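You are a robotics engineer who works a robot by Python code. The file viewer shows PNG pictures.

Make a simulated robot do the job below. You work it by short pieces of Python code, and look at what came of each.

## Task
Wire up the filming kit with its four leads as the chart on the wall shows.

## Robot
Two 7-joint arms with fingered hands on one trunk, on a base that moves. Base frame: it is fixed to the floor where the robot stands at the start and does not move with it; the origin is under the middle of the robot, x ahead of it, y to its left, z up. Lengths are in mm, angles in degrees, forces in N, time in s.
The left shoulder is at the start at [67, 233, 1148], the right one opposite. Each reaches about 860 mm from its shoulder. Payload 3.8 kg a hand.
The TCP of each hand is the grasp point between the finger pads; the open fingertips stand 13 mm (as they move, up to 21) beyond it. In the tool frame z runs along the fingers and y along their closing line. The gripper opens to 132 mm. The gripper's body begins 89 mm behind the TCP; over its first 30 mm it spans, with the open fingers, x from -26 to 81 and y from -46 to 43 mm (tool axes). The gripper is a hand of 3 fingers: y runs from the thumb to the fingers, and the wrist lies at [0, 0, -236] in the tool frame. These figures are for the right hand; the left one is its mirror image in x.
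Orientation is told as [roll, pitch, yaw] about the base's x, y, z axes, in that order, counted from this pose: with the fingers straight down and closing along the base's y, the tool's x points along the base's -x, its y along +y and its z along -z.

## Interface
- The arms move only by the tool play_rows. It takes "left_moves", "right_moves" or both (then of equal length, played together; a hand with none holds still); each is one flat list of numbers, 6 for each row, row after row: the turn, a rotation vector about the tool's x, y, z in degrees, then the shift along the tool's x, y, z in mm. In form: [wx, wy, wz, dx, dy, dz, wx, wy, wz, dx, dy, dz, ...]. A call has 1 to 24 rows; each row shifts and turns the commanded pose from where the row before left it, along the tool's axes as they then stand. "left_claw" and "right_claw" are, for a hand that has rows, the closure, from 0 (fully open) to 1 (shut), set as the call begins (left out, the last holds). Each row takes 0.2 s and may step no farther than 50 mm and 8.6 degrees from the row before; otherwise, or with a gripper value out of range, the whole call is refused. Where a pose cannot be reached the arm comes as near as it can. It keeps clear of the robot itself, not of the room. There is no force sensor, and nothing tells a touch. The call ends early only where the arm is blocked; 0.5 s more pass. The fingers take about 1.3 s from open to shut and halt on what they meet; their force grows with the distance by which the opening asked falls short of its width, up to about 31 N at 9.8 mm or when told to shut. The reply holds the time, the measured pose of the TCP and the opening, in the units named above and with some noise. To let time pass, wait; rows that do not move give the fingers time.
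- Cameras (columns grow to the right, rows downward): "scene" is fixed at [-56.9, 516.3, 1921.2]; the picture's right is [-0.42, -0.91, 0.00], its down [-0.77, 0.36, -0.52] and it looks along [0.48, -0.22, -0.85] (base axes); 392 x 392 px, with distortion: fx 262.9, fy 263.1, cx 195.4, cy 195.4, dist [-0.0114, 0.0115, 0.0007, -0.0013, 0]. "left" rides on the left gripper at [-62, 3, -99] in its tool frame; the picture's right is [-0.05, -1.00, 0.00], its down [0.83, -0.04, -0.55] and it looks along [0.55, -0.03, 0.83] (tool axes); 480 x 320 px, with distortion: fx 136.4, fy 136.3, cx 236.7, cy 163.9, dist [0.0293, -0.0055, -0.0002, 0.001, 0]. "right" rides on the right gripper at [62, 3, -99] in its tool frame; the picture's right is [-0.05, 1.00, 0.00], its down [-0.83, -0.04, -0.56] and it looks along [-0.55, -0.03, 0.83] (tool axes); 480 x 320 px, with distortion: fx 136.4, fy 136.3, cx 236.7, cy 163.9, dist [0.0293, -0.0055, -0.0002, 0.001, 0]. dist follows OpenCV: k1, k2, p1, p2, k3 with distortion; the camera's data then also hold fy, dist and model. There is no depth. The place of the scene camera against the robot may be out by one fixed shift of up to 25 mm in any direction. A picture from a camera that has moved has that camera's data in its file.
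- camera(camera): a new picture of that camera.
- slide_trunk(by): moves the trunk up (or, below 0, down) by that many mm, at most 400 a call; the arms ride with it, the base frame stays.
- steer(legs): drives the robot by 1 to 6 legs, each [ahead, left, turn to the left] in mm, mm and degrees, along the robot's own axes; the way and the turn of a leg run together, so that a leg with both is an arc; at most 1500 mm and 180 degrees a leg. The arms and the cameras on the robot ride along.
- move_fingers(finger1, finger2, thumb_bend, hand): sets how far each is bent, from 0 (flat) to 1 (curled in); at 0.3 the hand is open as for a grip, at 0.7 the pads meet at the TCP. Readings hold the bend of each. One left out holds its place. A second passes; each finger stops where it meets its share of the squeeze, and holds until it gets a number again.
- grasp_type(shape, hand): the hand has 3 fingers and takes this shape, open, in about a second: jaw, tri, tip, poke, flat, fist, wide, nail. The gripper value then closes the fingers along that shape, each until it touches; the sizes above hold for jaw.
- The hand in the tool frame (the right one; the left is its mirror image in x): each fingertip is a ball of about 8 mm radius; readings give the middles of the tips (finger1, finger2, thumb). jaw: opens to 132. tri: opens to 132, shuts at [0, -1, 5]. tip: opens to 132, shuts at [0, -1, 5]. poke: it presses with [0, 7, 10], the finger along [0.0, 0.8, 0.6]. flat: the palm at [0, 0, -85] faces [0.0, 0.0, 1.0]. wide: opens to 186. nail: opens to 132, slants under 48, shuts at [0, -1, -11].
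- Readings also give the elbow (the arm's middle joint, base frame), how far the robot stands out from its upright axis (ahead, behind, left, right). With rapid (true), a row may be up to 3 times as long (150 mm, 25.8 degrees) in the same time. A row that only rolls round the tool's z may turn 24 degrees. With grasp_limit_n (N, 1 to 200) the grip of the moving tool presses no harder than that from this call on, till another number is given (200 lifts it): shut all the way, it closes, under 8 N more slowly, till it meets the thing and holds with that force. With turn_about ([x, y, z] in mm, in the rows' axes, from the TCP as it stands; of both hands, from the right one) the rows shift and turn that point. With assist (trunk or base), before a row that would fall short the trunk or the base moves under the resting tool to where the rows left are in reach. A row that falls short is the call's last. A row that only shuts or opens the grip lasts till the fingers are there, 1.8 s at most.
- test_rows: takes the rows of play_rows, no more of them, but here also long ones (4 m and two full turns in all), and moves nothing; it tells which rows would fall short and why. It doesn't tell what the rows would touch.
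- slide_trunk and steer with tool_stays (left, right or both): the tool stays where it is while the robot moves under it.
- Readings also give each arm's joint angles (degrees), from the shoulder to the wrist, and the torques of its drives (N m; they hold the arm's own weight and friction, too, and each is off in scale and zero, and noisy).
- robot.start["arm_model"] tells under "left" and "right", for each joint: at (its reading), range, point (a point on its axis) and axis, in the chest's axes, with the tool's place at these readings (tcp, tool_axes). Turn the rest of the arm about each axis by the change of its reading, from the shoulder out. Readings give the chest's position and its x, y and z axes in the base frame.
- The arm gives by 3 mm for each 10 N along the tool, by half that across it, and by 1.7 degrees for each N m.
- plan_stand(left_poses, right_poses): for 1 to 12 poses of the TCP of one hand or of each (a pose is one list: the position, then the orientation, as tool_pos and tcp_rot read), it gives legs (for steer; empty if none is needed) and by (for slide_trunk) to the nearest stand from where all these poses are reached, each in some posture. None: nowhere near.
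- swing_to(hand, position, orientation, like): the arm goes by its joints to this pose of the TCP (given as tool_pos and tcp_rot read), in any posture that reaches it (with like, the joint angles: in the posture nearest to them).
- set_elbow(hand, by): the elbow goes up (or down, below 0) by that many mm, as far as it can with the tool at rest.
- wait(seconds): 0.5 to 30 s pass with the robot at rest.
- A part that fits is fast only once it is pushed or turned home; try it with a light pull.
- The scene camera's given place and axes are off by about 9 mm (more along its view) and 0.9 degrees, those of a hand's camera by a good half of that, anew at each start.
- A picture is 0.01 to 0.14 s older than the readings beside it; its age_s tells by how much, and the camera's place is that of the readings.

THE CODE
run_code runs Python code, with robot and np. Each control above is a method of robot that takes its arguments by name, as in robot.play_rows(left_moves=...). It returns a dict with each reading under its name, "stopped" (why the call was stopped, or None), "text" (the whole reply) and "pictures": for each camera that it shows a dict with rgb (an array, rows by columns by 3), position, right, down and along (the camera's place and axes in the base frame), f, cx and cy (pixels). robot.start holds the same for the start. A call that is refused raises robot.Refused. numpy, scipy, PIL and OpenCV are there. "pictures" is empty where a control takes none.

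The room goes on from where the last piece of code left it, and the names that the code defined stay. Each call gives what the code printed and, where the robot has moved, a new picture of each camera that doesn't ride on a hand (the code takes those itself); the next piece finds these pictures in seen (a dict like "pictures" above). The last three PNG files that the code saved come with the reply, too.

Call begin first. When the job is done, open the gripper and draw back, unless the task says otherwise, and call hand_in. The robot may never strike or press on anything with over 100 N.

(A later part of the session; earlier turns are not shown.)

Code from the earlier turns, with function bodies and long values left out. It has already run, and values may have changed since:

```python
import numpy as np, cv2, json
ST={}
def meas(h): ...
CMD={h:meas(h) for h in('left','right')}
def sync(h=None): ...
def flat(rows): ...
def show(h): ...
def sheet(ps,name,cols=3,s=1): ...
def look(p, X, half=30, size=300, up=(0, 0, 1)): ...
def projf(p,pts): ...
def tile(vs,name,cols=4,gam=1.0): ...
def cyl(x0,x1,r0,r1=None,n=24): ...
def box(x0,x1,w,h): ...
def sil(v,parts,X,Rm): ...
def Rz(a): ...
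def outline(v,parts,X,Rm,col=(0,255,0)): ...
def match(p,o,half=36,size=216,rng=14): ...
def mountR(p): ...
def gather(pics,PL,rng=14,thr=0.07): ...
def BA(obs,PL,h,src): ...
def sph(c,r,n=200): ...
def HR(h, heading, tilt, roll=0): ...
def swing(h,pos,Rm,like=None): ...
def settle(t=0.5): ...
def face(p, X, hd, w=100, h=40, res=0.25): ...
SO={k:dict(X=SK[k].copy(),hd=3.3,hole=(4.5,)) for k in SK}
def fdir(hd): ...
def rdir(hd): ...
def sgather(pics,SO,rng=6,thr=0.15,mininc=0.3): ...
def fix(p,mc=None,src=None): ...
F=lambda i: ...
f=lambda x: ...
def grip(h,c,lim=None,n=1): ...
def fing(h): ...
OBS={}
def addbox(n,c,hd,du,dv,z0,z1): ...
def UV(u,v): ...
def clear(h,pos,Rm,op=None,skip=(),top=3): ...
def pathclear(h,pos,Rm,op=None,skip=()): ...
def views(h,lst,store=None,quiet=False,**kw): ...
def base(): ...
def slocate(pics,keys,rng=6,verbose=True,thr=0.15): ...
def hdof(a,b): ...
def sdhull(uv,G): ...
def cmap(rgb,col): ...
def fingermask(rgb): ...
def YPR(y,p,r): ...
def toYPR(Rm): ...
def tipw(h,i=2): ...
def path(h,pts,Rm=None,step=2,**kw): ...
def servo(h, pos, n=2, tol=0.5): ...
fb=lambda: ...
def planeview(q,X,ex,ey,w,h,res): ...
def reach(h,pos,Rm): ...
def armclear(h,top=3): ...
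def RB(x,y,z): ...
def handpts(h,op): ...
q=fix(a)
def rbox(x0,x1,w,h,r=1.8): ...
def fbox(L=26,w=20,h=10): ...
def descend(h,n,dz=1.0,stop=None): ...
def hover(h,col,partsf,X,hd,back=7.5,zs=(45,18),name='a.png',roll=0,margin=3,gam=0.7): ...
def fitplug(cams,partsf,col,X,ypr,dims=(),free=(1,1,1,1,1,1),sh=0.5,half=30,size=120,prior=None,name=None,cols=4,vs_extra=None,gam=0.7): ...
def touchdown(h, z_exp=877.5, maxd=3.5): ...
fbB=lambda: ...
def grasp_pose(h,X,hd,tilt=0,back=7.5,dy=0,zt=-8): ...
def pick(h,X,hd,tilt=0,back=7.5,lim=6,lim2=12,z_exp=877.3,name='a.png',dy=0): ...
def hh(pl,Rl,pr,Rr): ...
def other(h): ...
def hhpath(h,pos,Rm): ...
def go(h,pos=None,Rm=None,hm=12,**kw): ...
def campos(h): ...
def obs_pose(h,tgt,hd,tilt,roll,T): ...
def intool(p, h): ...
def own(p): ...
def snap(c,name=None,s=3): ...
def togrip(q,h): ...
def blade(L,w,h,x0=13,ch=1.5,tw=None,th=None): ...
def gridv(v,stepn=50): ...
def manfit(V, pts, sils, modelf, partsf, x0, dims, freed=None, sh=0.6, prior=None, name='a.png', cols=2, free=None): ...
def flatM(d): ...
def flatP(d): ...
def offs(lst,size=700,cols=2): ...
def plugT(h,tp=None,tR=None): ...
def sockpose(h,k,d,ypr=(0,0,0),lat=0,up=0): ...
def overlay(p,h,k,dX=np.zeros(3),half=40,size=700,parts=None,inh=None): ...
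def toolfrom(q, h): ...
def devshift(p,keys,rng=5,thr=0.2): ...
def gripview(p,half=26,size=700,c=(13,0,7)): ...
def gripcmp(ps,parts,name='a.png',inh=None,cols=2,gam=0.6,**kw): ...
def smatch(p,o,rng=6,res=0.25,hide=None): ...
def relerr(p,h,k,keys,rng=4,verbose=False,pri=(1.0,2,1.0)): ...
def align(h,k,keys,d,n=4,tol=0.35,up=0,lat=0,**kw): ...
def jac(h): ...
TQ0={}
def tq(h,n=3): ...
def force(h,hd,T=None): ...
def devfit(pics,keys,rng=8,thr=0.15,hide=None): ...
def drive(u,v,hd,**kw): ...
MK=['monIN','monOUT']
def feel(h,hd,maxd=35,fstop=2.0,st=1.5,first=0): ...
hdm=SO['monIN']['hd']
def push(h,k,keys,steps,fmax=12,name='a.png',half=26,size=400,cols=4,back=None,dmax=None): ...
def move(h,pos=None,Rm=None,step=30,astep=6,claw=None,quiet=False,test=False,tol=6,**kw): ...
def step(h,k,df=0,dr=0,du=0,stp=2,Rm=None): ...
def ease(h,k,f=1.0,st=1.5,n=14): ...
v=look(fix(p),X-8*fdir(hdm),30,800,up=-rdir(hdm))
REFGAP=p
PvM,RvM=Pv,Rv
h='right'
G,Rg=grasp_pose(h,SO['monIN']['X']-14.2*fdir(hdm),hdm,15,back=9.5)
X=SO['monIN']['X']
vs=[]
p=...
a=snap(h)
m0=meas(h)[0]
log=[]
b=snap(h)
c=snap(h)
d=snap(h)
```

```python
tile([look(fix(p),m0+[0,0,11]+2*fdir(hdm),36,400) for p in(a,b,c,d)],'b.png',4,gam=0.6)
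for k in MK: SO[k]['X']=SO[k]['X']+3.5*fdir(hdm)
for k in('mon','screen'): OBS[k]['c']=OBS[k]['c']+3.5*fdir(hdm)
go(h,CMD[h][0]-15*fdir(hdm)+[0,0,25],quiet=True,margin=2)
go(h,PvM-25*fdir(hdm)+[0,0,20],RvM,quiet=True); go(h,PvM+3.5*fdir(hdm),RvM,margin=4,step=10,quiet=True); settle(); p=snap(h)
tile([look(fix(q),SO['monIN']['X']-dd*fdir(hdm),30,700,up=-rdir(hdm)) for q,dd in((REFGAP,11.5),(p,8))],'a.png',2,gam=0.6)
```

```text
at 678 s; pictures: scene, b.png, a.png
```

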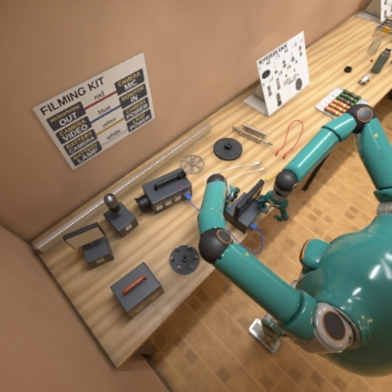

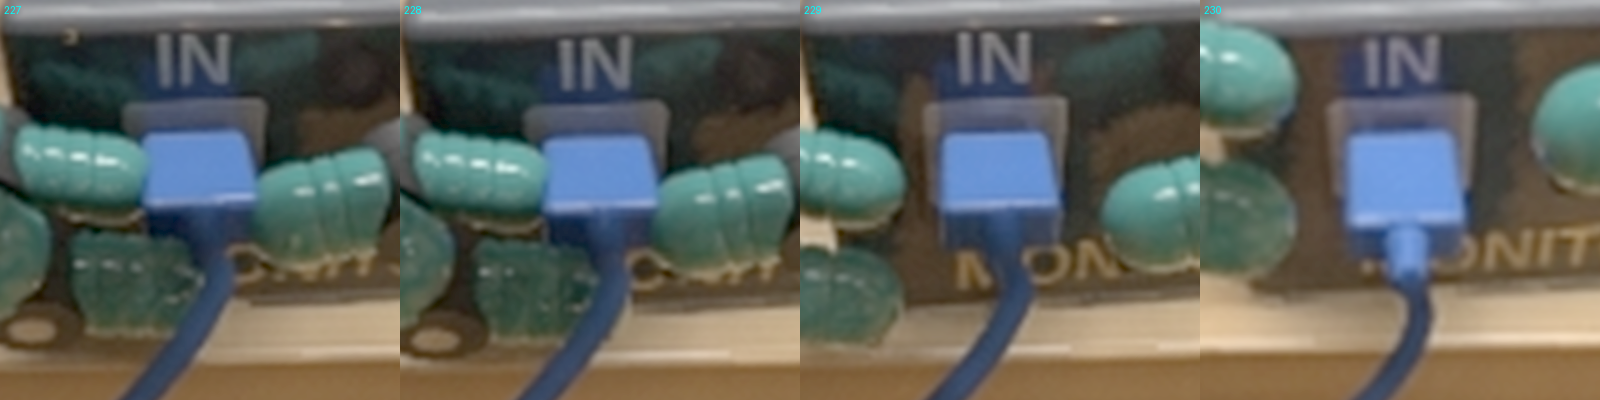

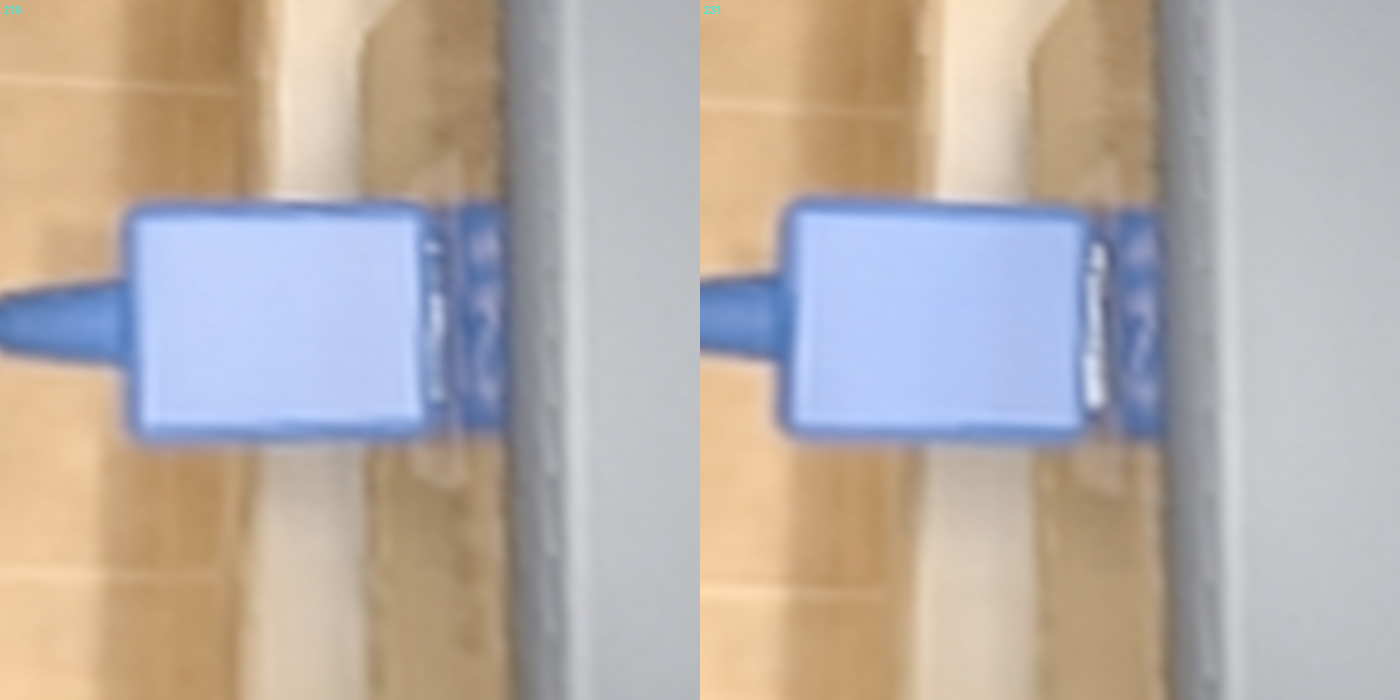

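```python
REFGAP2=p
go(h,PvM-25*fdir(hdm)+[0,0,20],quiet=True)
X=SO['monIN']['X']
G,Rg=grasp_pose(h,X-14.2*fdir(hdm),hdm,10,back=8)
go(h,G-15*fdir(hdm)+[0,0,45],Rg,margin=5,quiet=True)
go(h,G-4*fdir(hdm)+[0,0,22],Rg,margin=1,quiet=True); servo(h,G-4*fdir(hdm)+[0,0,22]); settle(); p=snap(h)
q=fix(p)
for k in MK: print(k,smatch(q,SO[k],6,hide=[X-14.2*fdir(hdm)+W@Rz(hdm).T for W in fbB()]))
v=outline(look(q,X-14*fdir(hdm),40,700),fbB(),X-14.2*fdir(hdm),Rz(hdm)); v=outline(v,[box(0,0.1,28,24.8)],X,Rz(hdm),(255,0,255))
tile([v],'a.png',1,gam=0.6)
```

```text
Traceback (most recent call last):
  File "code112", line 2, in <module>
    go(h,PvM-25*fdir(hdm)+[0,0,20],quiet=True)
    ~~^^^^^^^^^^^^^^^^^^^^^^^^^^^^^^^^^^^^^^^^
  File "code69", line 17, in go
    return _go(h,pos,Rm,**kw)
  File "code36", line 29, in go
    if c[0][0]<margin: raise RuntimeError('too near: %s'%c)
                       ^^^^^^^^^^^^^^^^^^^^^^^^^^^^^^^^^^^^
RuntimeError: too near: [(7.4, 'screen'), (13.6, 'mon'), (82.1, 'bench')]
at 678 s; pictures: none, as the robot has not moved
```

```python
go(h,PvM-25*fdir(hdm)+[0,0,20],quiet=True,margin=4)
X=SO['monIN']['X']
G,Rg=grasp_pose(h,X-14.2*fdir(hdm),hdm,10,back=8)
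go(h,G-15*fdir(hdm)+[0,0,45],Rg,margin=5,quiet=True)
go(h,G-4*fdir(hdm)+[0,0,22],Rg,margin=1,quiet=True); servo(h,G-4*fdir(hdm)+[0,0,22]); settle(); p=snap(h)
q=fix(p)
for k in MK: print(k,smatch(q,SO[k],6,hide=[X-14.2*fdir(hdm)+W@Rz(hdm).T for W in fbB()]))
v=outline(look(q,X-14*fdir(hdm),40,700),fbB(),X-14.2*fdir(hdm),Rz(hdm)); v=outline(v,[box(0,0.1,28,24.8)],X,Rz(hdm),(255,0,255))
tile([v],'a.png',1,gam=0.6)
```

```text
monIN (array([233.82, 165.32]), 0.0913923978805542, 0.550191570881226, (np.float64(0.49698287690989673), np.float64(-3.8440426364541054)))
monOUT None
at 685 s; pictures: scene, a.png
```

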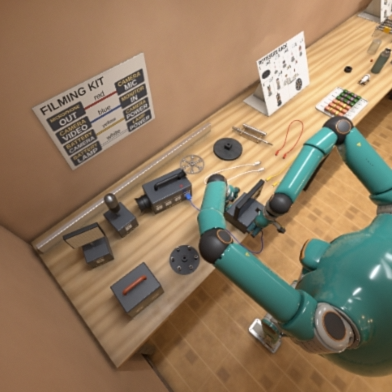

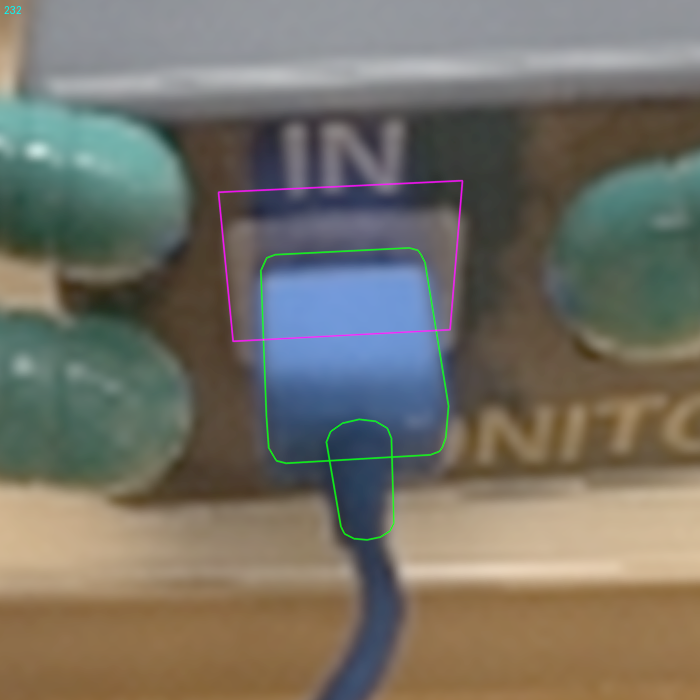

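```python
for k in MK: SO[k]['X']=SO[k]['X']-3.5*fdir(hdm)
for k in('mon','screen'): OBS[k]['c']=OBS[k]['c']-3.5*fdir(hdm)
X=SO['monIN']['X']
G,Rg=grasp_pose(h,X-14.4*fdir(hdm),hdm,10,back=8,zt=-10)
move(h,CMD[h][0]+(G-meas(h)[0]),step=4,quiet=True); servo(h,G); settle()
TQ0['right']=tq('right'); TQ0['left']=tq('left')
grip(h,1,lim=8); settle(1); grip(h,1,lim=20); settle(1); fing(h)
vs=[]; log=[]
def vw(p,half=30,size=400): return look(fix(p),toolfrom(fix(p),h)[0]+[0,0,11]+2*fdir(hdm),half,size)
vs.append(vw(snap(h)))
for i in range(11):
    step(h,'monIN',-1); Fz=force(h,hdm); m=meas(h)[0]
    log.append((round(float(Fz[0]),1),round(float((m-G)@fdir(hdm)),1)))
    vs.append(vw(snap(h)))
    if Fz[0]<-9.5 or (m-G)@fdir(hdm)<-5: break
print(log); tile(vs,'a.png',4,gam=0.6)
```

```text
right nail open 7.8 bend [0.76, 0.71, 0.56] tips [[12.3, 5.4, -10.9], [-12.1, 15.4, -10.5], [-0.1, -15.2, -12.9]]
[(-0.1, -2.2), (-2.7, -2.4), (-5.3, -2.4), (-5.4, -2.5), (-6.9, -4.5), (-6.9, -4.9), (-7.6, -5.3)]
at 698 s; pictures: scene, a.png
```

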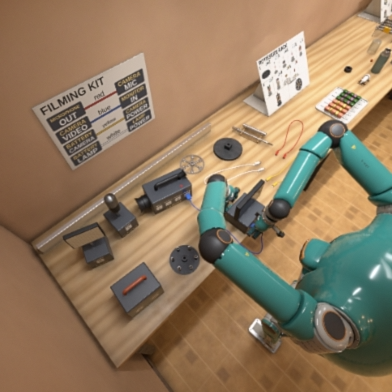

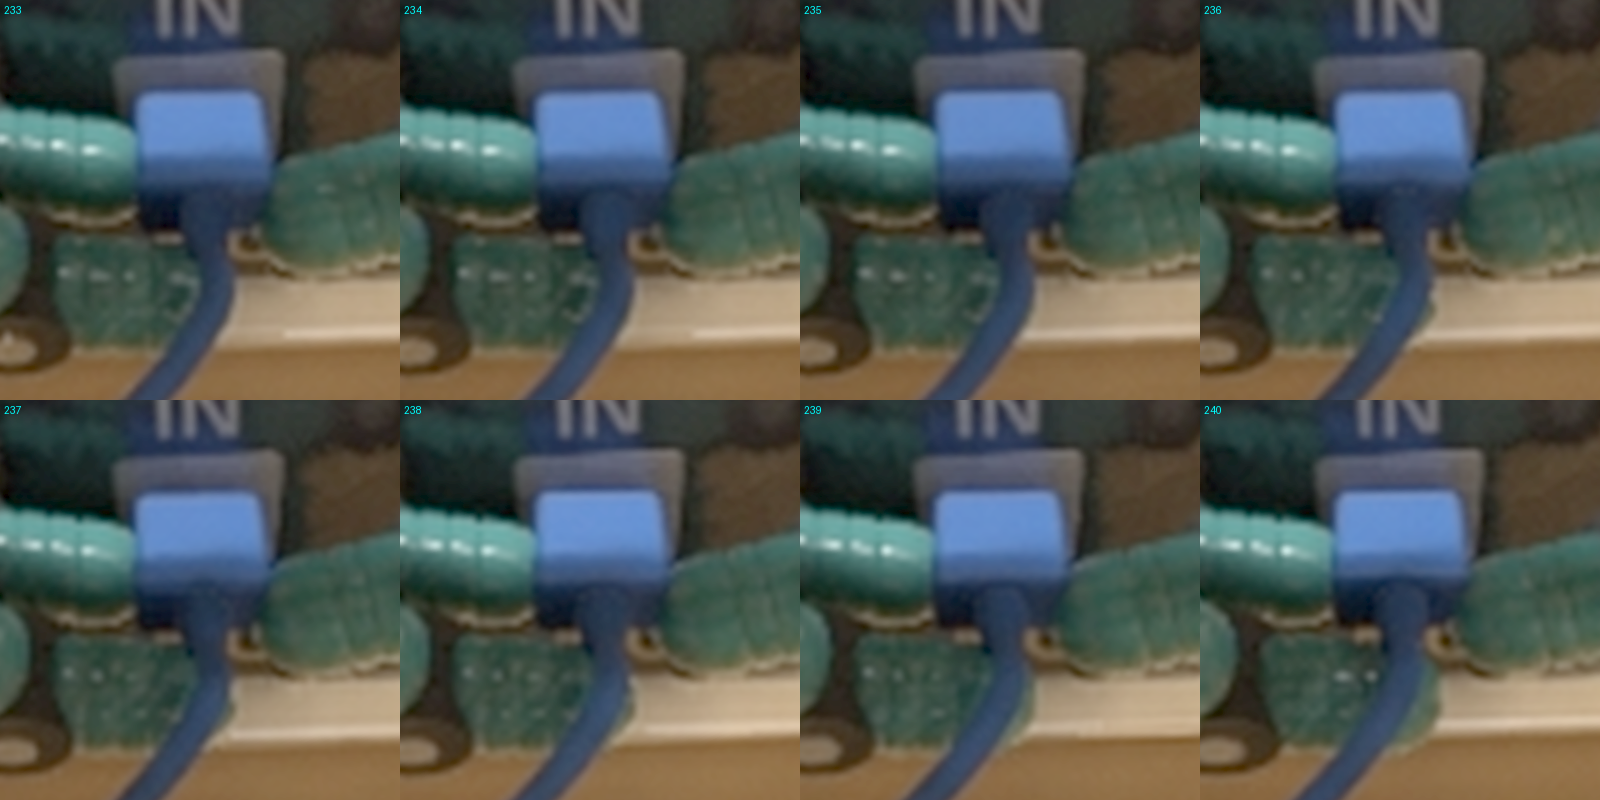

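```python
grip(h,1,lim=28)
vs=[]; log=[]
for i in range(22):
    step(h,'monIN',2); Fz=force(h,hdm); m=meas(h)[0]
    if (m-G)@fdir(hdm)>4 and Fz[0]>15: move('left',CMD['left'][0]-1.5*fdir(hdm),quiet=True,tol=25); Fz=force(h,hdm)
    log.append((round(float(Fz[0]),1),round(float(Fz[2]),1),round(float(force('left',hdm)[0]),1),round(float((meas(h)[0]-G)@fdir(hdm)),1)))
    if i%2==1 or Fz[0]>30: vs.append(vw(snap(h)))
    if Fz[0]>30 or (m-G)@fdir(hdm)>10: break
print(log); fing(h); tile(vs,'a.png',4,gam=0.6)
```

```text
[(-3.4, -2.8, 2.9, -5.6), (-0.4, -1.0, 2.0, -5.5), (4.3, -2.0, 1.7, -5.1), (8.1, -1.1, 1.6, -5.0), (11.5, -1.7, 0.6, -4.5), (13.6, -0.2, -1.1, -3.3), (15.4, -1.1, -2.3, -1.8), (17.3, -2.8, -4.7, -2.0), (18.2, -1.0, -5.5, -0.7), (20.5, -2.4, -7.7, 2.2), (21.9, -1.9, -9.6, 1.6), (22.5, -0.6, -14.4, 5.7), (23.5, 0.2, -15.7, 6.3), (25.3, 2.8, -18.0, 5.2), (27.4, 2.0, -20.9, 8.0), (31.4, 3.6, -25.9, 8.2)]
right nail open 5.8 bend [0.79, 0.7, 0.93] tips [[11.9, -1.0, -12.6], [-12.1, 16.7, -9.9], [0.2, -11.4, -15.3]]
at 709 s; pictures: scene, a.png
```

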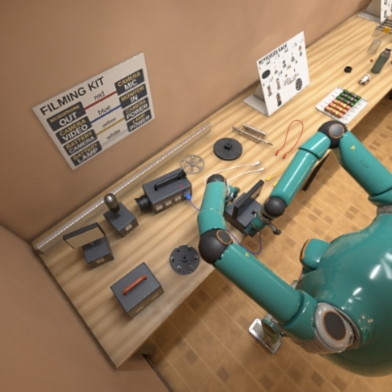

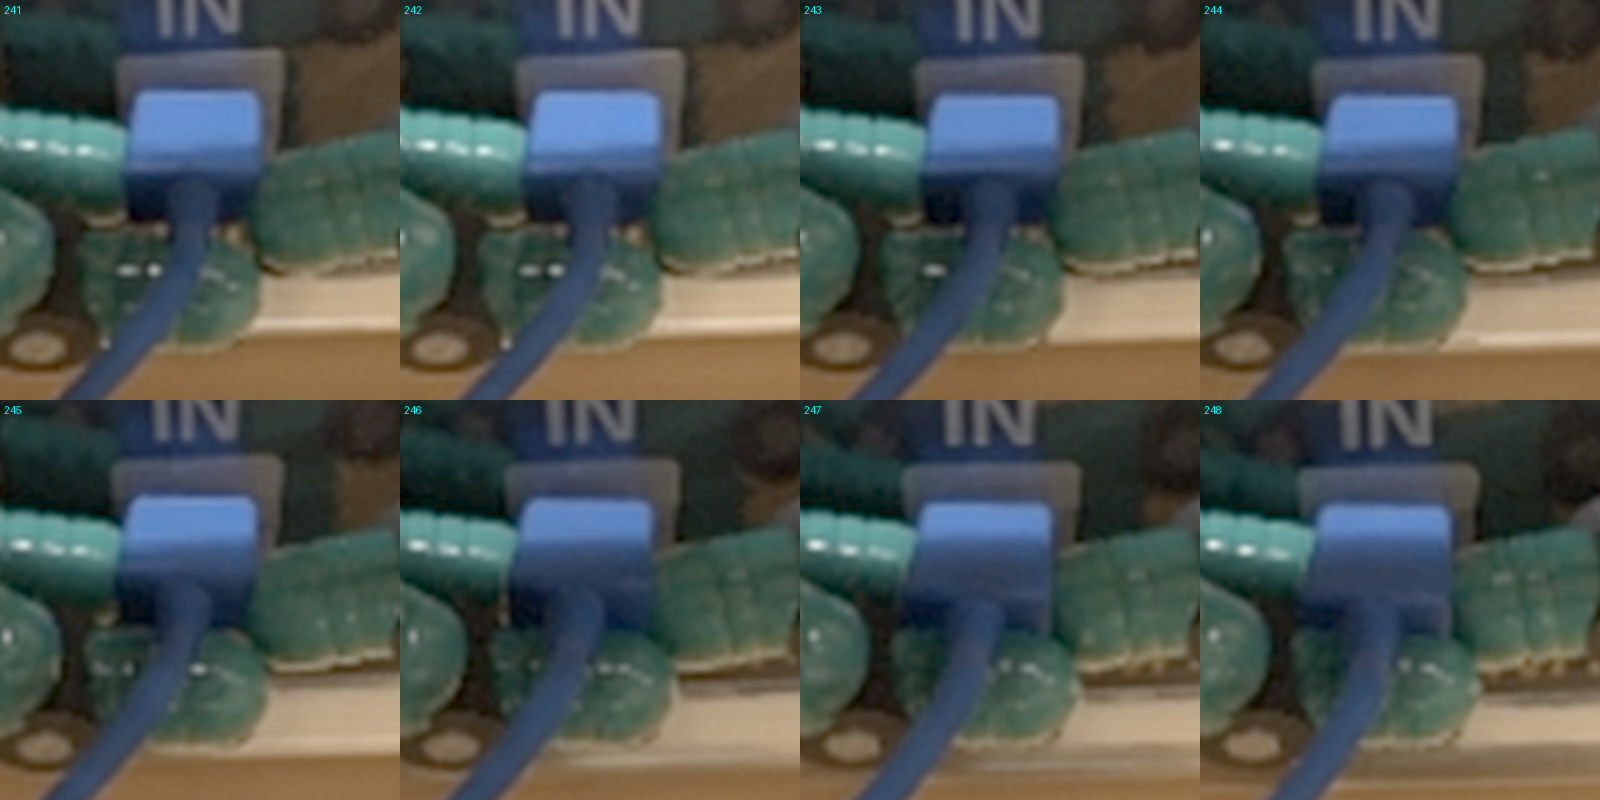

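```python
log=[]
for i in range(25):
    step(h,'monIN',-2); Fz=force(h,hdm); Fb=force('left',hdm)
    if Fb[0]<-8 and (meas(h)[0]-G)@fdir(hdm)<3: move('left',CMD['left'][0]+1.5*fdir(hdm),quiet=True,tol=25)
    log.append((round(float(Fz[0]),1),round(float(Fb[0]),1),round(float((meas(h)[0]-G)@fdir(hdm)),1)))
    if Fz[0]<4: break
print(log)
a=snap(h); grip(h,0.745); settle(); fing(h); b=snap(h); print(meas(h)[0]-CMD[h][0])
tile([vw(a,30,600),vw(b,30,600)],'b.png',2,gam=0.6)
```

```text
[(28.3, -25.5, 8.1), (23.2, -24.4, 8.0), (22.1, -22.6, 7.7), (18.3, -20.0, 6.7), (16.4, -17.6, 5.7), (13.5, -15.0, 3.4), (13.6, -15.4, 3.3), (9.4, -12.8, 2.0), (6.9, -8.8, 1.7), (3.0, -6.1, 1.9)]
right nail open 33.7 bend [0.64, 0.64, 0.49] tips [[11.9, 25.5, -11.7], [-11.9, 24.4, -11.2], [0.0, -26.8, -12.4]]
[-0.45 -0.76  0.33]
at 717 s; pictures: scene, b.png
```

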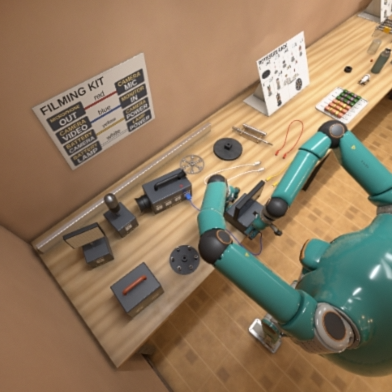

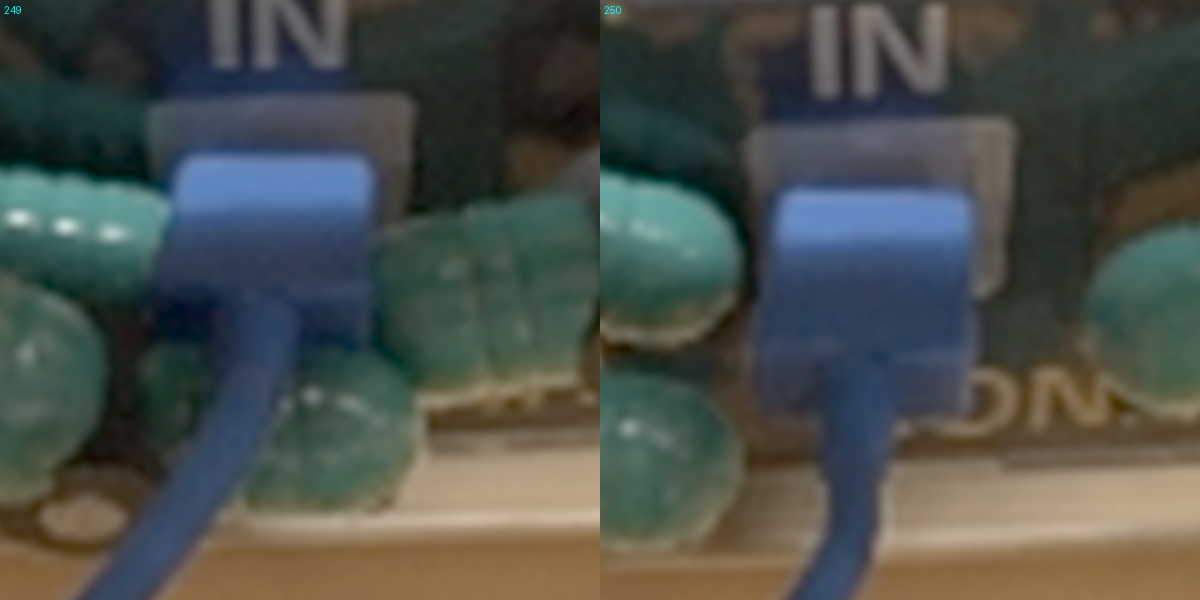

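```python
move(h,CMD[h][0]-8*fdir(hdm)+[0,0,30],step=5,quiet=True)
move('left',CMD['left'][0]+18*fdir(hdm),step=3,quiet=True,tol=25)
go(h,CMD[h][0]-15*fdir(hdm)+[0,0,25],quiet=True,margin=2)
go(h,PvM-25*fdir(hdm)+[0,0,20],RvM,quiet=True); go(h,PvM,RvM,margin=4,step=10,quiet=True); settle(); p=snap(h,'b.png',2)
tile([look(fix(q),SO['monIN']['X']-dd*fdir(hdm),30,700,up=-rdir(hdm)) for q,dd in((REFGAP,8),(p,8))],'a.png',2,gam=0.6)
```

```text
at 726 s; pictures: scene, b.png, a.png
```

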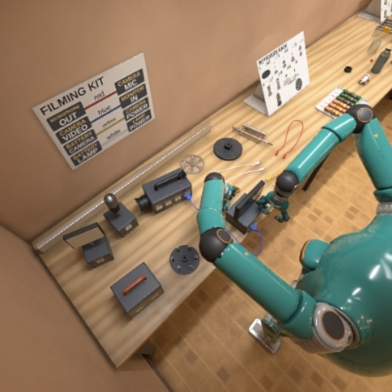

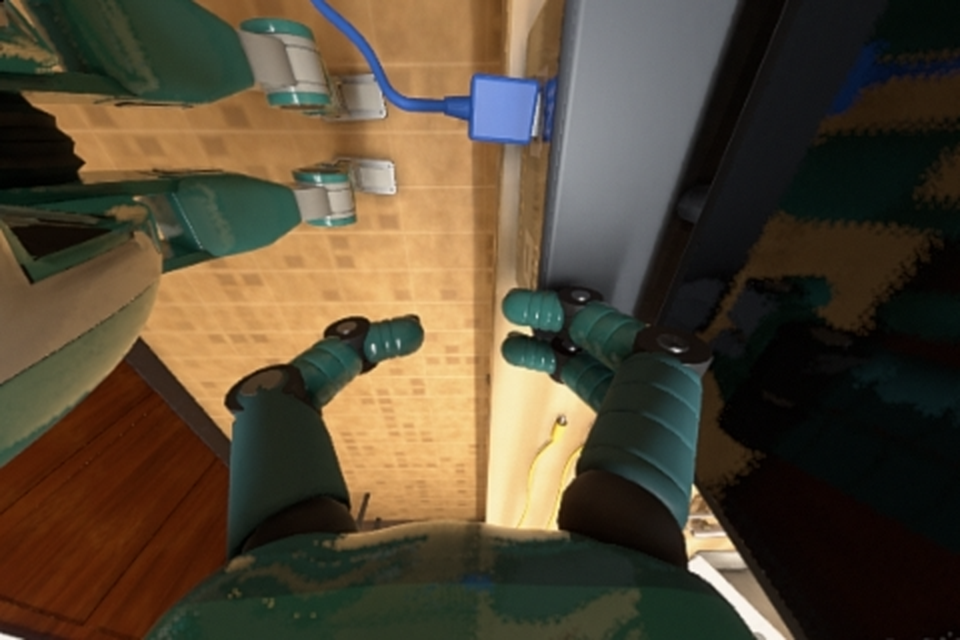

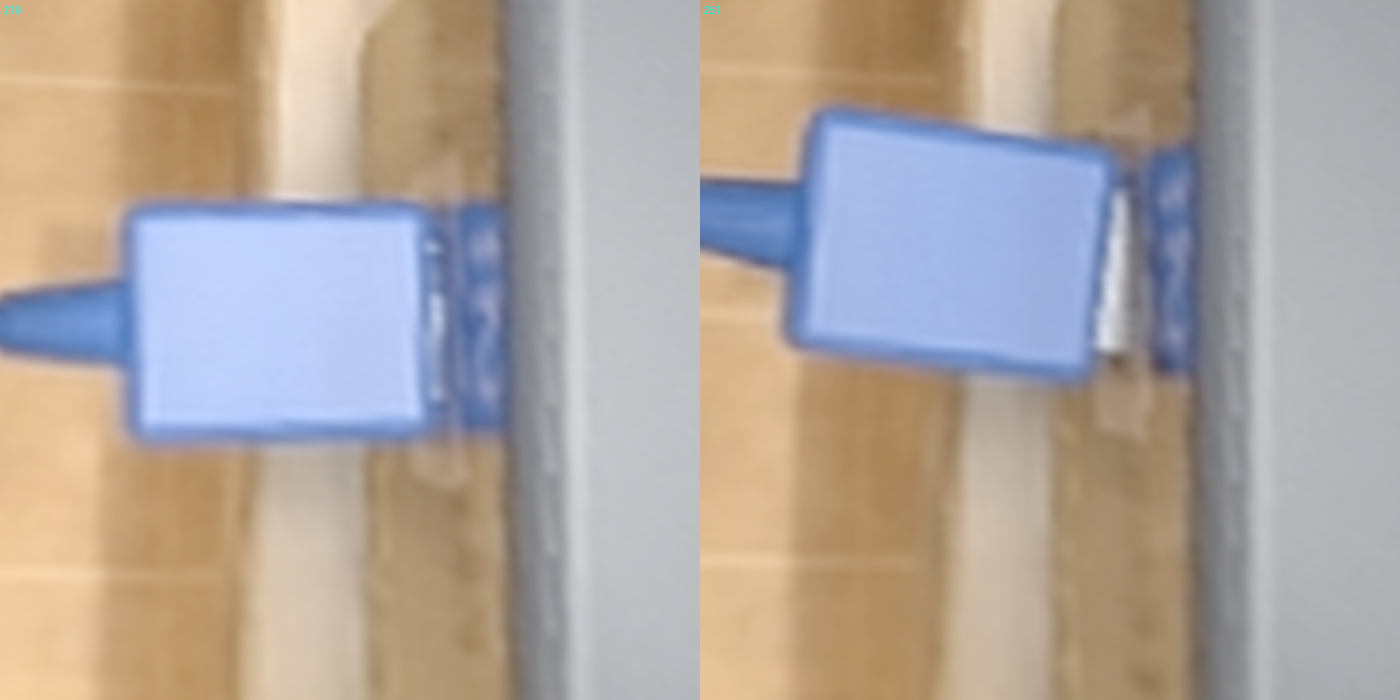

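```python
REFGAP3=p
go(h,PvM-30*fdir(hdm)+[0,0,20],quiet=True,margin=4)
X=SO['monIN']['X']; ps=[]
for dr,db,dz,tl in((30,55,50,15),(-25,55,45,15),(5,45,30,10)):
    go(h,X-db*fdir(hdm)+dr*rdir(hdm)+[0,0,dz],HR(h,hdm,tl),quiet=True,margin=5); settle(); ps.append(snap(h))
hide=[X-15*fdir(hdm)-4*rdir(hdm)+W@Rz(hdm-8).T for W in fbB()]
for p in ps:
    print([(k,smatch(fix(p),SO[k],8,hide=hide)) for k in MK])
tile([face(fix(p),(SO['monIN']['X']+SO['monOUT']['X'])/2,hdm,80,35,0.2) for p in ps],'a.png',2,gam=0.6)
```

```text
[('monIN', (array([258.28, 158.45]), 0.12142020463943481, 0.6314176245210728, (np.float64(-3.6458696499466896), np.float64(-1.992601622827351)))), ('monOUT', (array([218.21, 159.87]), 0.04218113422393799, 0.19593280282935455, (np.float64(-3.156431205570698), np.float64(-2.4982124080415815))))]
[('monIN', (array([220.5 , 162.92]), 0.0731620192527771, 0.733745947539051, (np.float64(-3.2103430405259132), np.float64(-1.0204848479479551)))), ('monOUT', None)]
[('monIN', (array([241.76, 168.06]), 0.17144888639450073, 0.5984674329501916, (np.float64(-3.6623103320598602), np.float64(-1.1415572240948677)))), ('monOUT', None)]
at 734 s; pictures: scene, a.png
```

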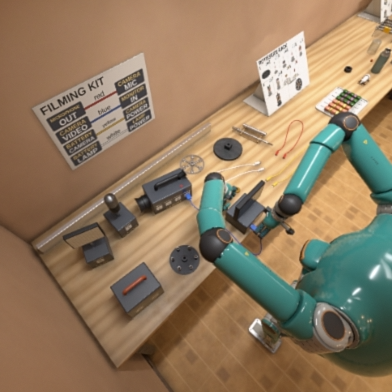

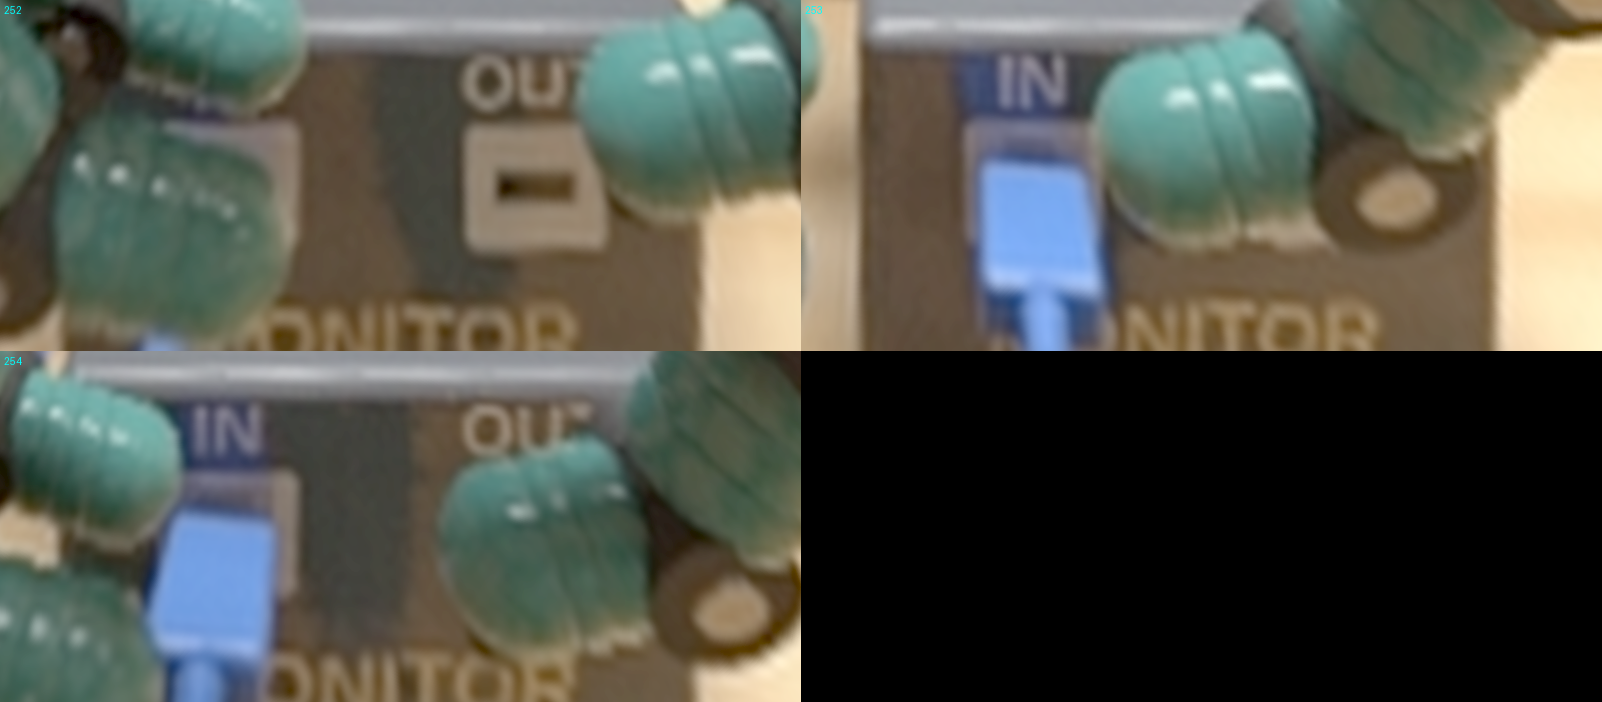

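```python
SO['monIN']['X']=SO['monIN']['X']-3.4*rdir(hdm)-0.9*fdir(hdm); SO['monOUT']['X']=SO['monOUT']['X']-3.2*rdir(hdm)-2*fdir(hdm)
hdm=22.3
for k in MK: SO[k]['hd']=hdm
for k in('mon','screen'): OBS[k]['c']=OBS[k]['c']-3.4*rdir(hdm)-1.5*fdir(hdm)
d=feel('left',hdm+180,maxd=24,fstop=2.0,first=8)
X=SO['monIN']['X']
def pusher(h,k,gap=1.6,back=3,tilt=10,w=19,L=25.5):
    # thumb ball behind the rear corner, front finger beside the body
    hd=SO[k]['hd']; s=1 if h=='right' else -1; Rg=HR(h,hd,tilt)
    lat=-s*((w/2+8)-11)/2
    B=SO[k]['X']-(gap+L+7.6+back)*fdir(hd)+lat*rdir(hd)
    return B-Rg@np.array([0,0,-12.]),Rg
G,Rg=pusher(h,'monIN')
go(h,G+[0,0,25],Rg,quiet=True,margin=3); servo(h,G+[0,0,25]); settle(); a=snap(h)
tile([vw(a,40,700)],'a.png',1,gam=0.6)
```

```text
[(9.5, -0.1), (11.0, -0.4), (12.5, 1.1), (14.0, 2.5)] [414.6 140.6 920.1]
at 740 s; pictures: scene, a.png
```

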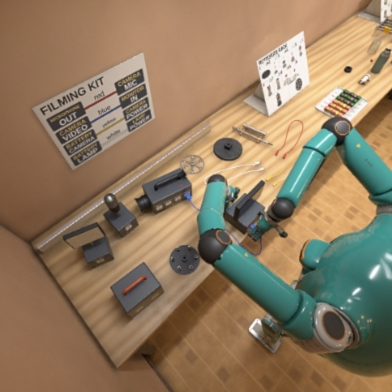

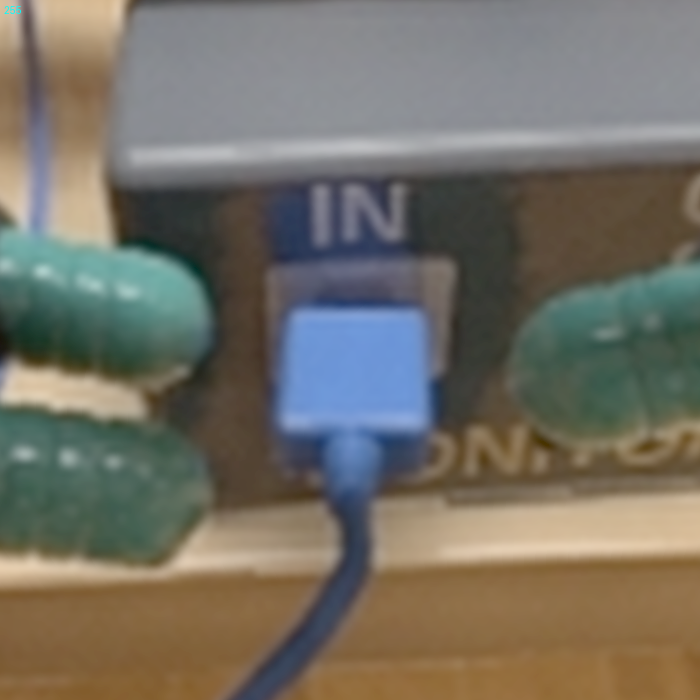

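```python
move(h,CMD[h][0]+(G-meas(h)[0]),step=4,quiet=True); servo(h,G); settle(); vs=[vw(snap(h),34,530)]
TQ0['right']=tq('right'); TQ0['left']=tq('left')
grip(h,0.85,lim=15); settle(); vs.append(vw(snap(h),34,530)); fing(h)
grip(h,0.905); settle(); vs.append(vw(snap(h),34,530)); fing(h); print(force(h,hdm))
tile(vs,'a.png',3,gam=0.6)
```

```text
right nail open 19.3 bend [0.7, 0.69, 0.53] tips [[12.5, 18.7, -11.1], [-12.0, 17.6, -9.9], [0.2, -19.0, -11.4]]
right nail open 10.1 bend [0.72, 0.71, 0.57] tips [[11.5, 12.8, -11.9], [-11.9, 13.8, -10.4], [0.1, -12.7, -12.1]]
[0.98 0.71 0.05]
at 749 s; pictures: scene, a.png
```

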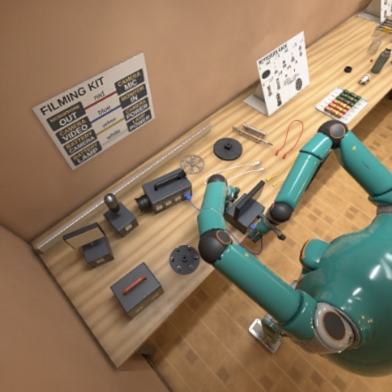

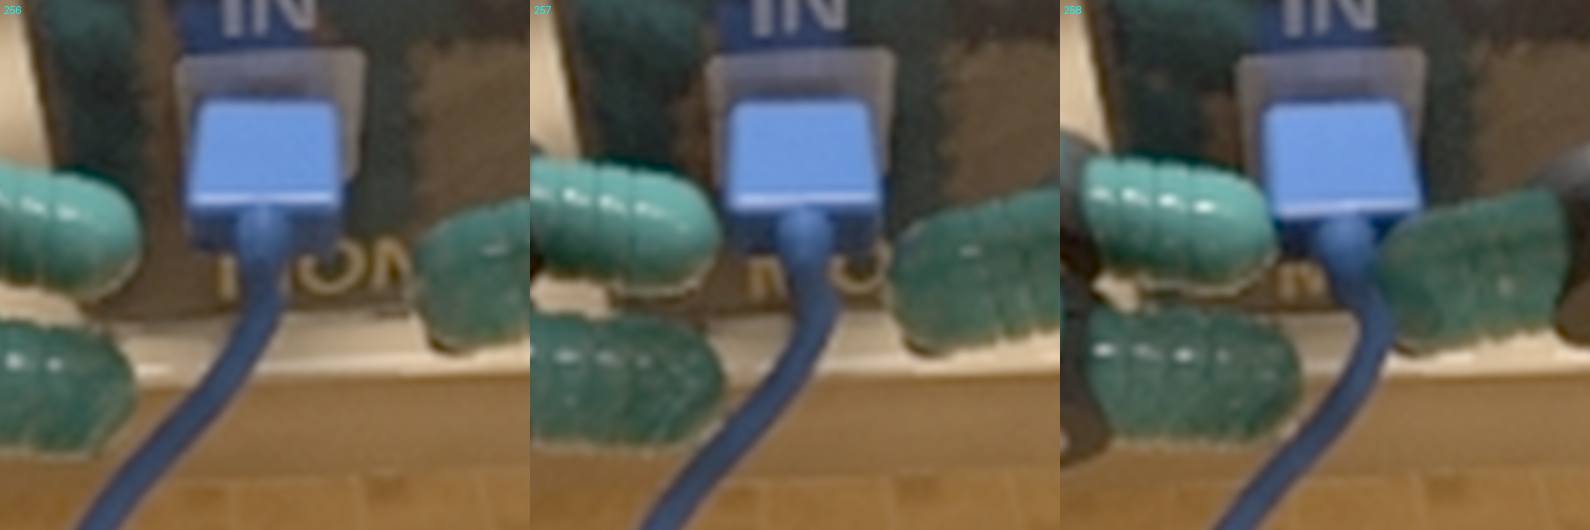

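```python
step(h,'monIN',0,-1.0); vs=[]; log=[]
for i in range(14):
    step(h,'monIN',1.5); Fz=force(h,hdm); m=meas(h)[0]
    log.append((round(float(Fz[0]),1),round(float(Fz[1]),1),round(float(force('left',hdm)[0]),1),round(float((m-G)@fdir(hdm)),1)))
    if i%2==1 or Fz[0]>17: vs.append(vw(snap(h),34,400))
    if Fz[0]>17: break
print(log); fing(h)
ease(h,'monIN',1.0,2); step(h,'monIN',-2); vs.append(vw(snap(h),34,400)); tile(vs,'a.png',4,gam=0.6)
```

```text
[(2.3, -0.1, -0.3, -0.0), (5.6, -0.3, -0.5, 1.9), (7.0, -0.7, -0.8, 1.3), (9.3, -1.5, -1.0, 2.0), (9.2, -1.6, -0.9, 3.6), (12.0, -1.9, -1.8, 4.8), (13.5, -0.5, -3.2, 7.2), (14.3, -0.6, -4.5, 7.7), (16.6, -1.4, -6.3, 6.7), (18.1, -0.1, -7.9, 8.3)]
right nail open 10.0 bend [0.72, 0.72, 0.57] tips [[11.5, 12.8, -11.9], [-11.9, 13.8, -10.4], [0.1, -14.4, -12.3]]
ease [(14.7, -27.5), (10.1, -27.6), (7.4, -27.7), (4.0, -28.1), (1.8, -28.2), (-1.4, -29.4)]
at 759 s; pictures: scene, a.png
```

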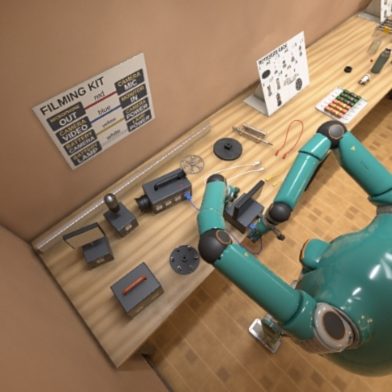

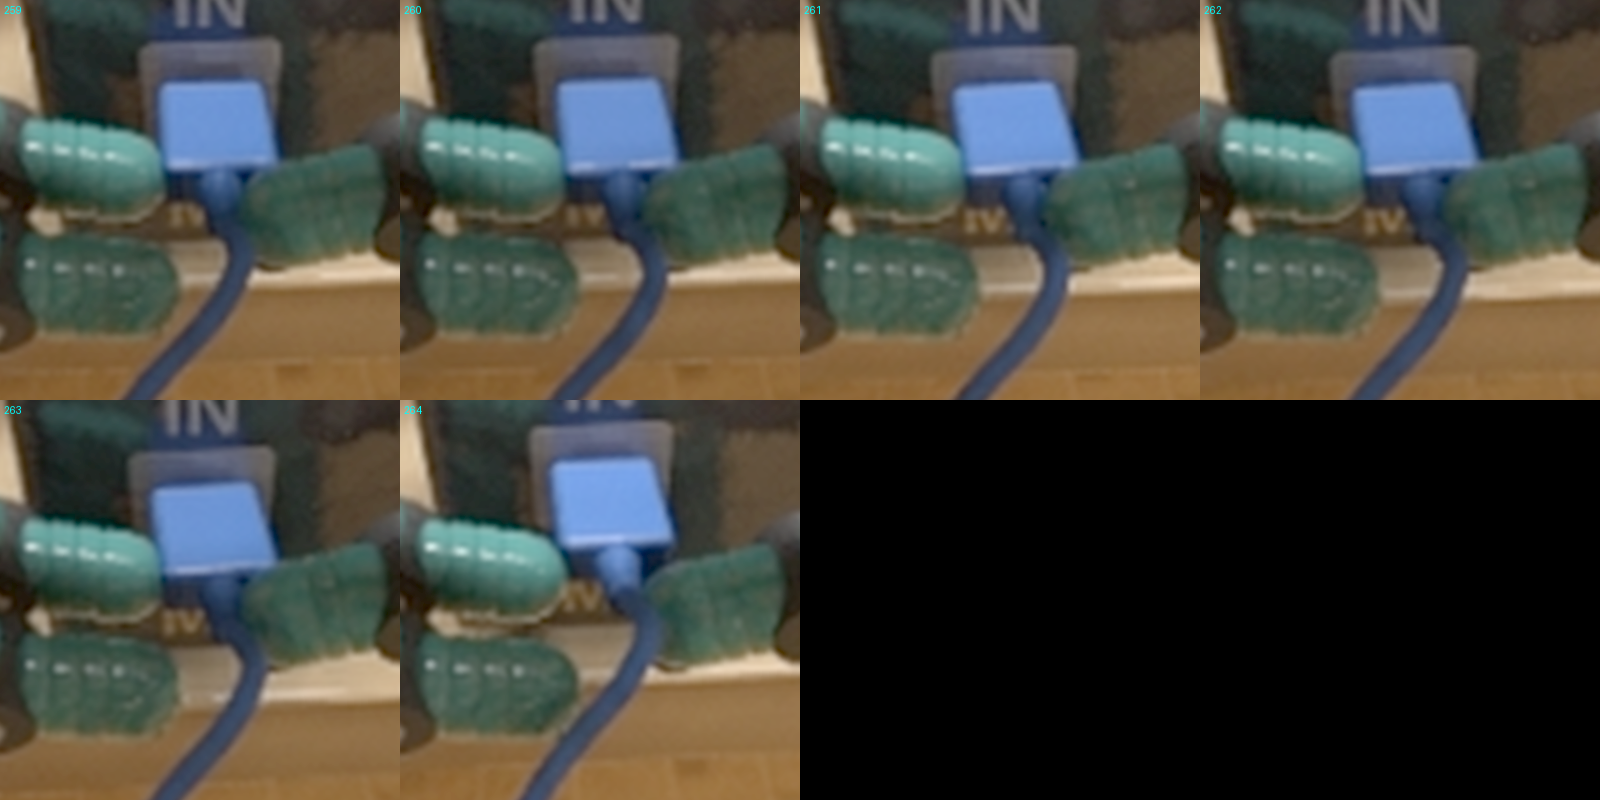

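```python
grip(h,0.745); move(h,CMD[h][0]-3*fdir(hdm)+[0,0,30],step=5,quiet=True); settle(); a=snap(h)
print(force('left',hdm))
PvM=SO['monIN']['X']-35*fdir(hdm)+70*rdir(hdm)+[0,0,34]
go(h,CMD[h][0]-10*fdir(hdm)+[0,0,25],quiet=True,margin=2)
go(h,PvM-25*fdir(hdm)+[0,0,20],RvM,quiet=True); go(h,PvM,RvM,margin=4,step=10,quiet=True); settle(); p=snap(h)
tile([look(fix(p),SO['monIN']['X']-8*fdir(hdm),30,700,up=-rdir(hdm)),vw(a,40,700)],'a.png',2,gam=0.6)
```

```text
[-4.92 -0.09  0.12]
at 768 s; pictures: scene, a.png
```

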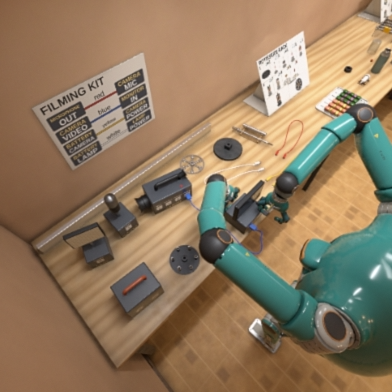

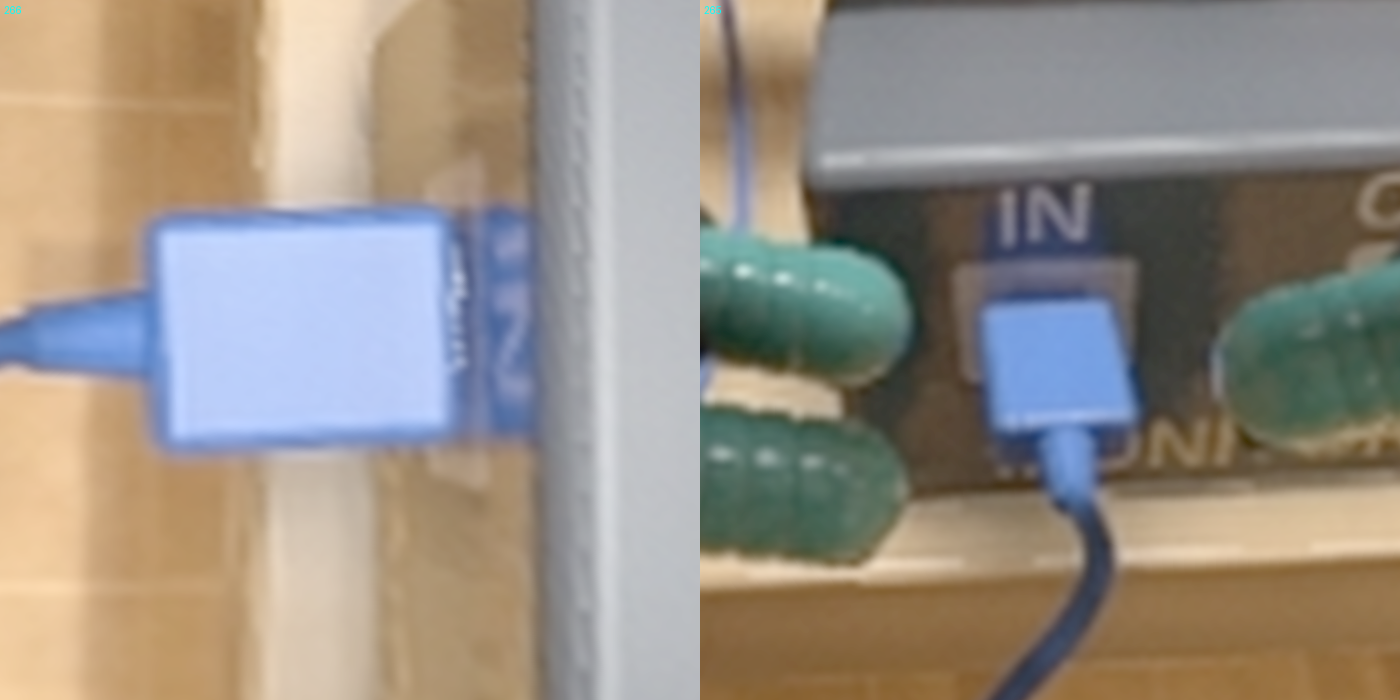

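```python
REFHOME=p
move('left',CMD['left'][0]+22*fdir(hdm),step=3,quiet=True,tol=25)
go('right',PvM-40*fdir(hdm)+[0,0,60],quiet=True,margin=4)
go('right',RB(300,-150,1130),HR('right',20,0))
print(pathclear('left',CMD['left'][0]+[15,10,160],CMD['left'][1]))
go('left',CMD['left'][0]+[15,10,160],margin=3)
print({k:v for k,v in ST.items() if 'stand' in k or 'out' in k or 'chest' in k})
hc=SO['cVID']['hd']
Pv=SO['cVID']['X']-20*fdir(hc)+70*rdir(hc)+[0,0,22]; Rv=HR('left',hc-90,0)
print(clear('left',Pv,Rv),reach('left',Pv+[0,0,130],Rv))
```

```text
right pos [ 252.   -73.2 1130.2] rpy [ 0.  -0.4 19.8] err [-1.11 -0.31  0.2 ] [ 0.14 -0.38 -0.2 ] open 32.7 j [134.7, 76.8, -81.0, 129.1, 128.1, -89.7, -9.2] elb [284.1, -371.4, 1352.4]
[(19.0, 'mon'), (30.6, 'bench'), (49.6, 'screen')]
left pos [ 448.2  159.1 1081.9] rpy [-22.1   5.5  21. ] err [-2.5   0.35  1.9 ] [ 0.03 -0.05  0.09] open 7.3 j [123.5, 38.6, -99.0, 60.0, 139.4, -75.7, 132.0] elb [151.3, 344.5, 1301.8]
{'stands out': [660.0, 280.0, 349.0, 511.0], 'chest position': [-77.8, -28.2, 1161.4], 'chest axes': [[0.9131, 0.331, -0.2382], [-0.3409, 0.9401, -0.0001], [0.2239, 0.0813, 0.9712]], "right joints allow a turn about the tool's z of": [190.0, -180.0], "left joints allow a turn about the tool's z of": [310.0, -50.0], 'left hand out of reach, approached as far as the arm can': 'row 1'}
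[(15.9, 'camhandle'), (32.4, 'cam'), (70.6, 'bench')] (False, 'left hand would fall short: row 11, 12, 13 (row 11: joint 5, 7 at its end (1 is at the shoulder); short by 4.0 mm and 3.0 degrees; no clear posture reaches the last pose from here; it does with the base 100.0 mm ahead and 0.0 to the left; it does with the tool turned by [3.0, -30.0, 0.0] degrees about the base axes; with assist the robot looks for a place from which the rows are in reach)\nleft fingertips at the last pose, as now bent (base frame): [[506.0, 238.0, 1089.0], [508.0, 214.0, 1089.0], [531.0, 228.0, 1090.0]]')
at 777 s; pictures: scene
```

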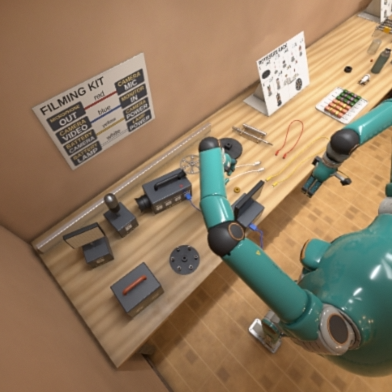

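```python
go('left',CMD['left'][0]+[0,30,90],HR('left',203,0,0))
swing('left',np.array([400,300,1200.]),HR('left',0,0))
go('right',RB(250,-220,1200),HR('right',20,0))
drive(0,0,20)
print(reach('left',Pv+[0,0,130],Rv))
```

```text
left pos [ 448.8  189.6 1170.1] rpy [ 0.1  0.  23.2] err [-1.9   0.85  0.1 ] [0.09 0.04 0.2 ] open 7.3 j [134.2, 24.5, -103.9, 35.5, 130.1, -100.0, 129.8] elb [165.3, 252.0, 1337.3]
left pos [ 399.3  301.  1200. ] rpy [  0.1  -0.1 179.9] err [-0.7  1.   0. ] [-0.1  0.1 -0.1] open 7.3 j [133.5, 44.7, -96.2, 52.0, 121.5, -103.3, -75.0] elb [118.2, 350.3, 1354.5]
right pos [ 228.3 -156.4 1200.4] rpy [ 0.1 -0.4 19.9] err [-1.23 -0.75  0.4 ] [ 0.23 -0.34 -0.1 ] open 32.7 j [139.7, 91.1, -73.2, 128.6, 139.9, -104.2, -14.8] elb [233.5, -444.1, 1339.7]
drive None [-4.8 -0.2 19.5] uv [-4.58  1.45] arms (256, 'screen') (294, 'screen')
(True, 'every row is in reach\nleft fingertips at the last pose, as now bent (base frame): [[510.0, 239.0, 1088.0], [512.0, 215.0, 1088.0], [535.0, 230.0, 1089.0]]')
at 786 s; pictures: scene
```

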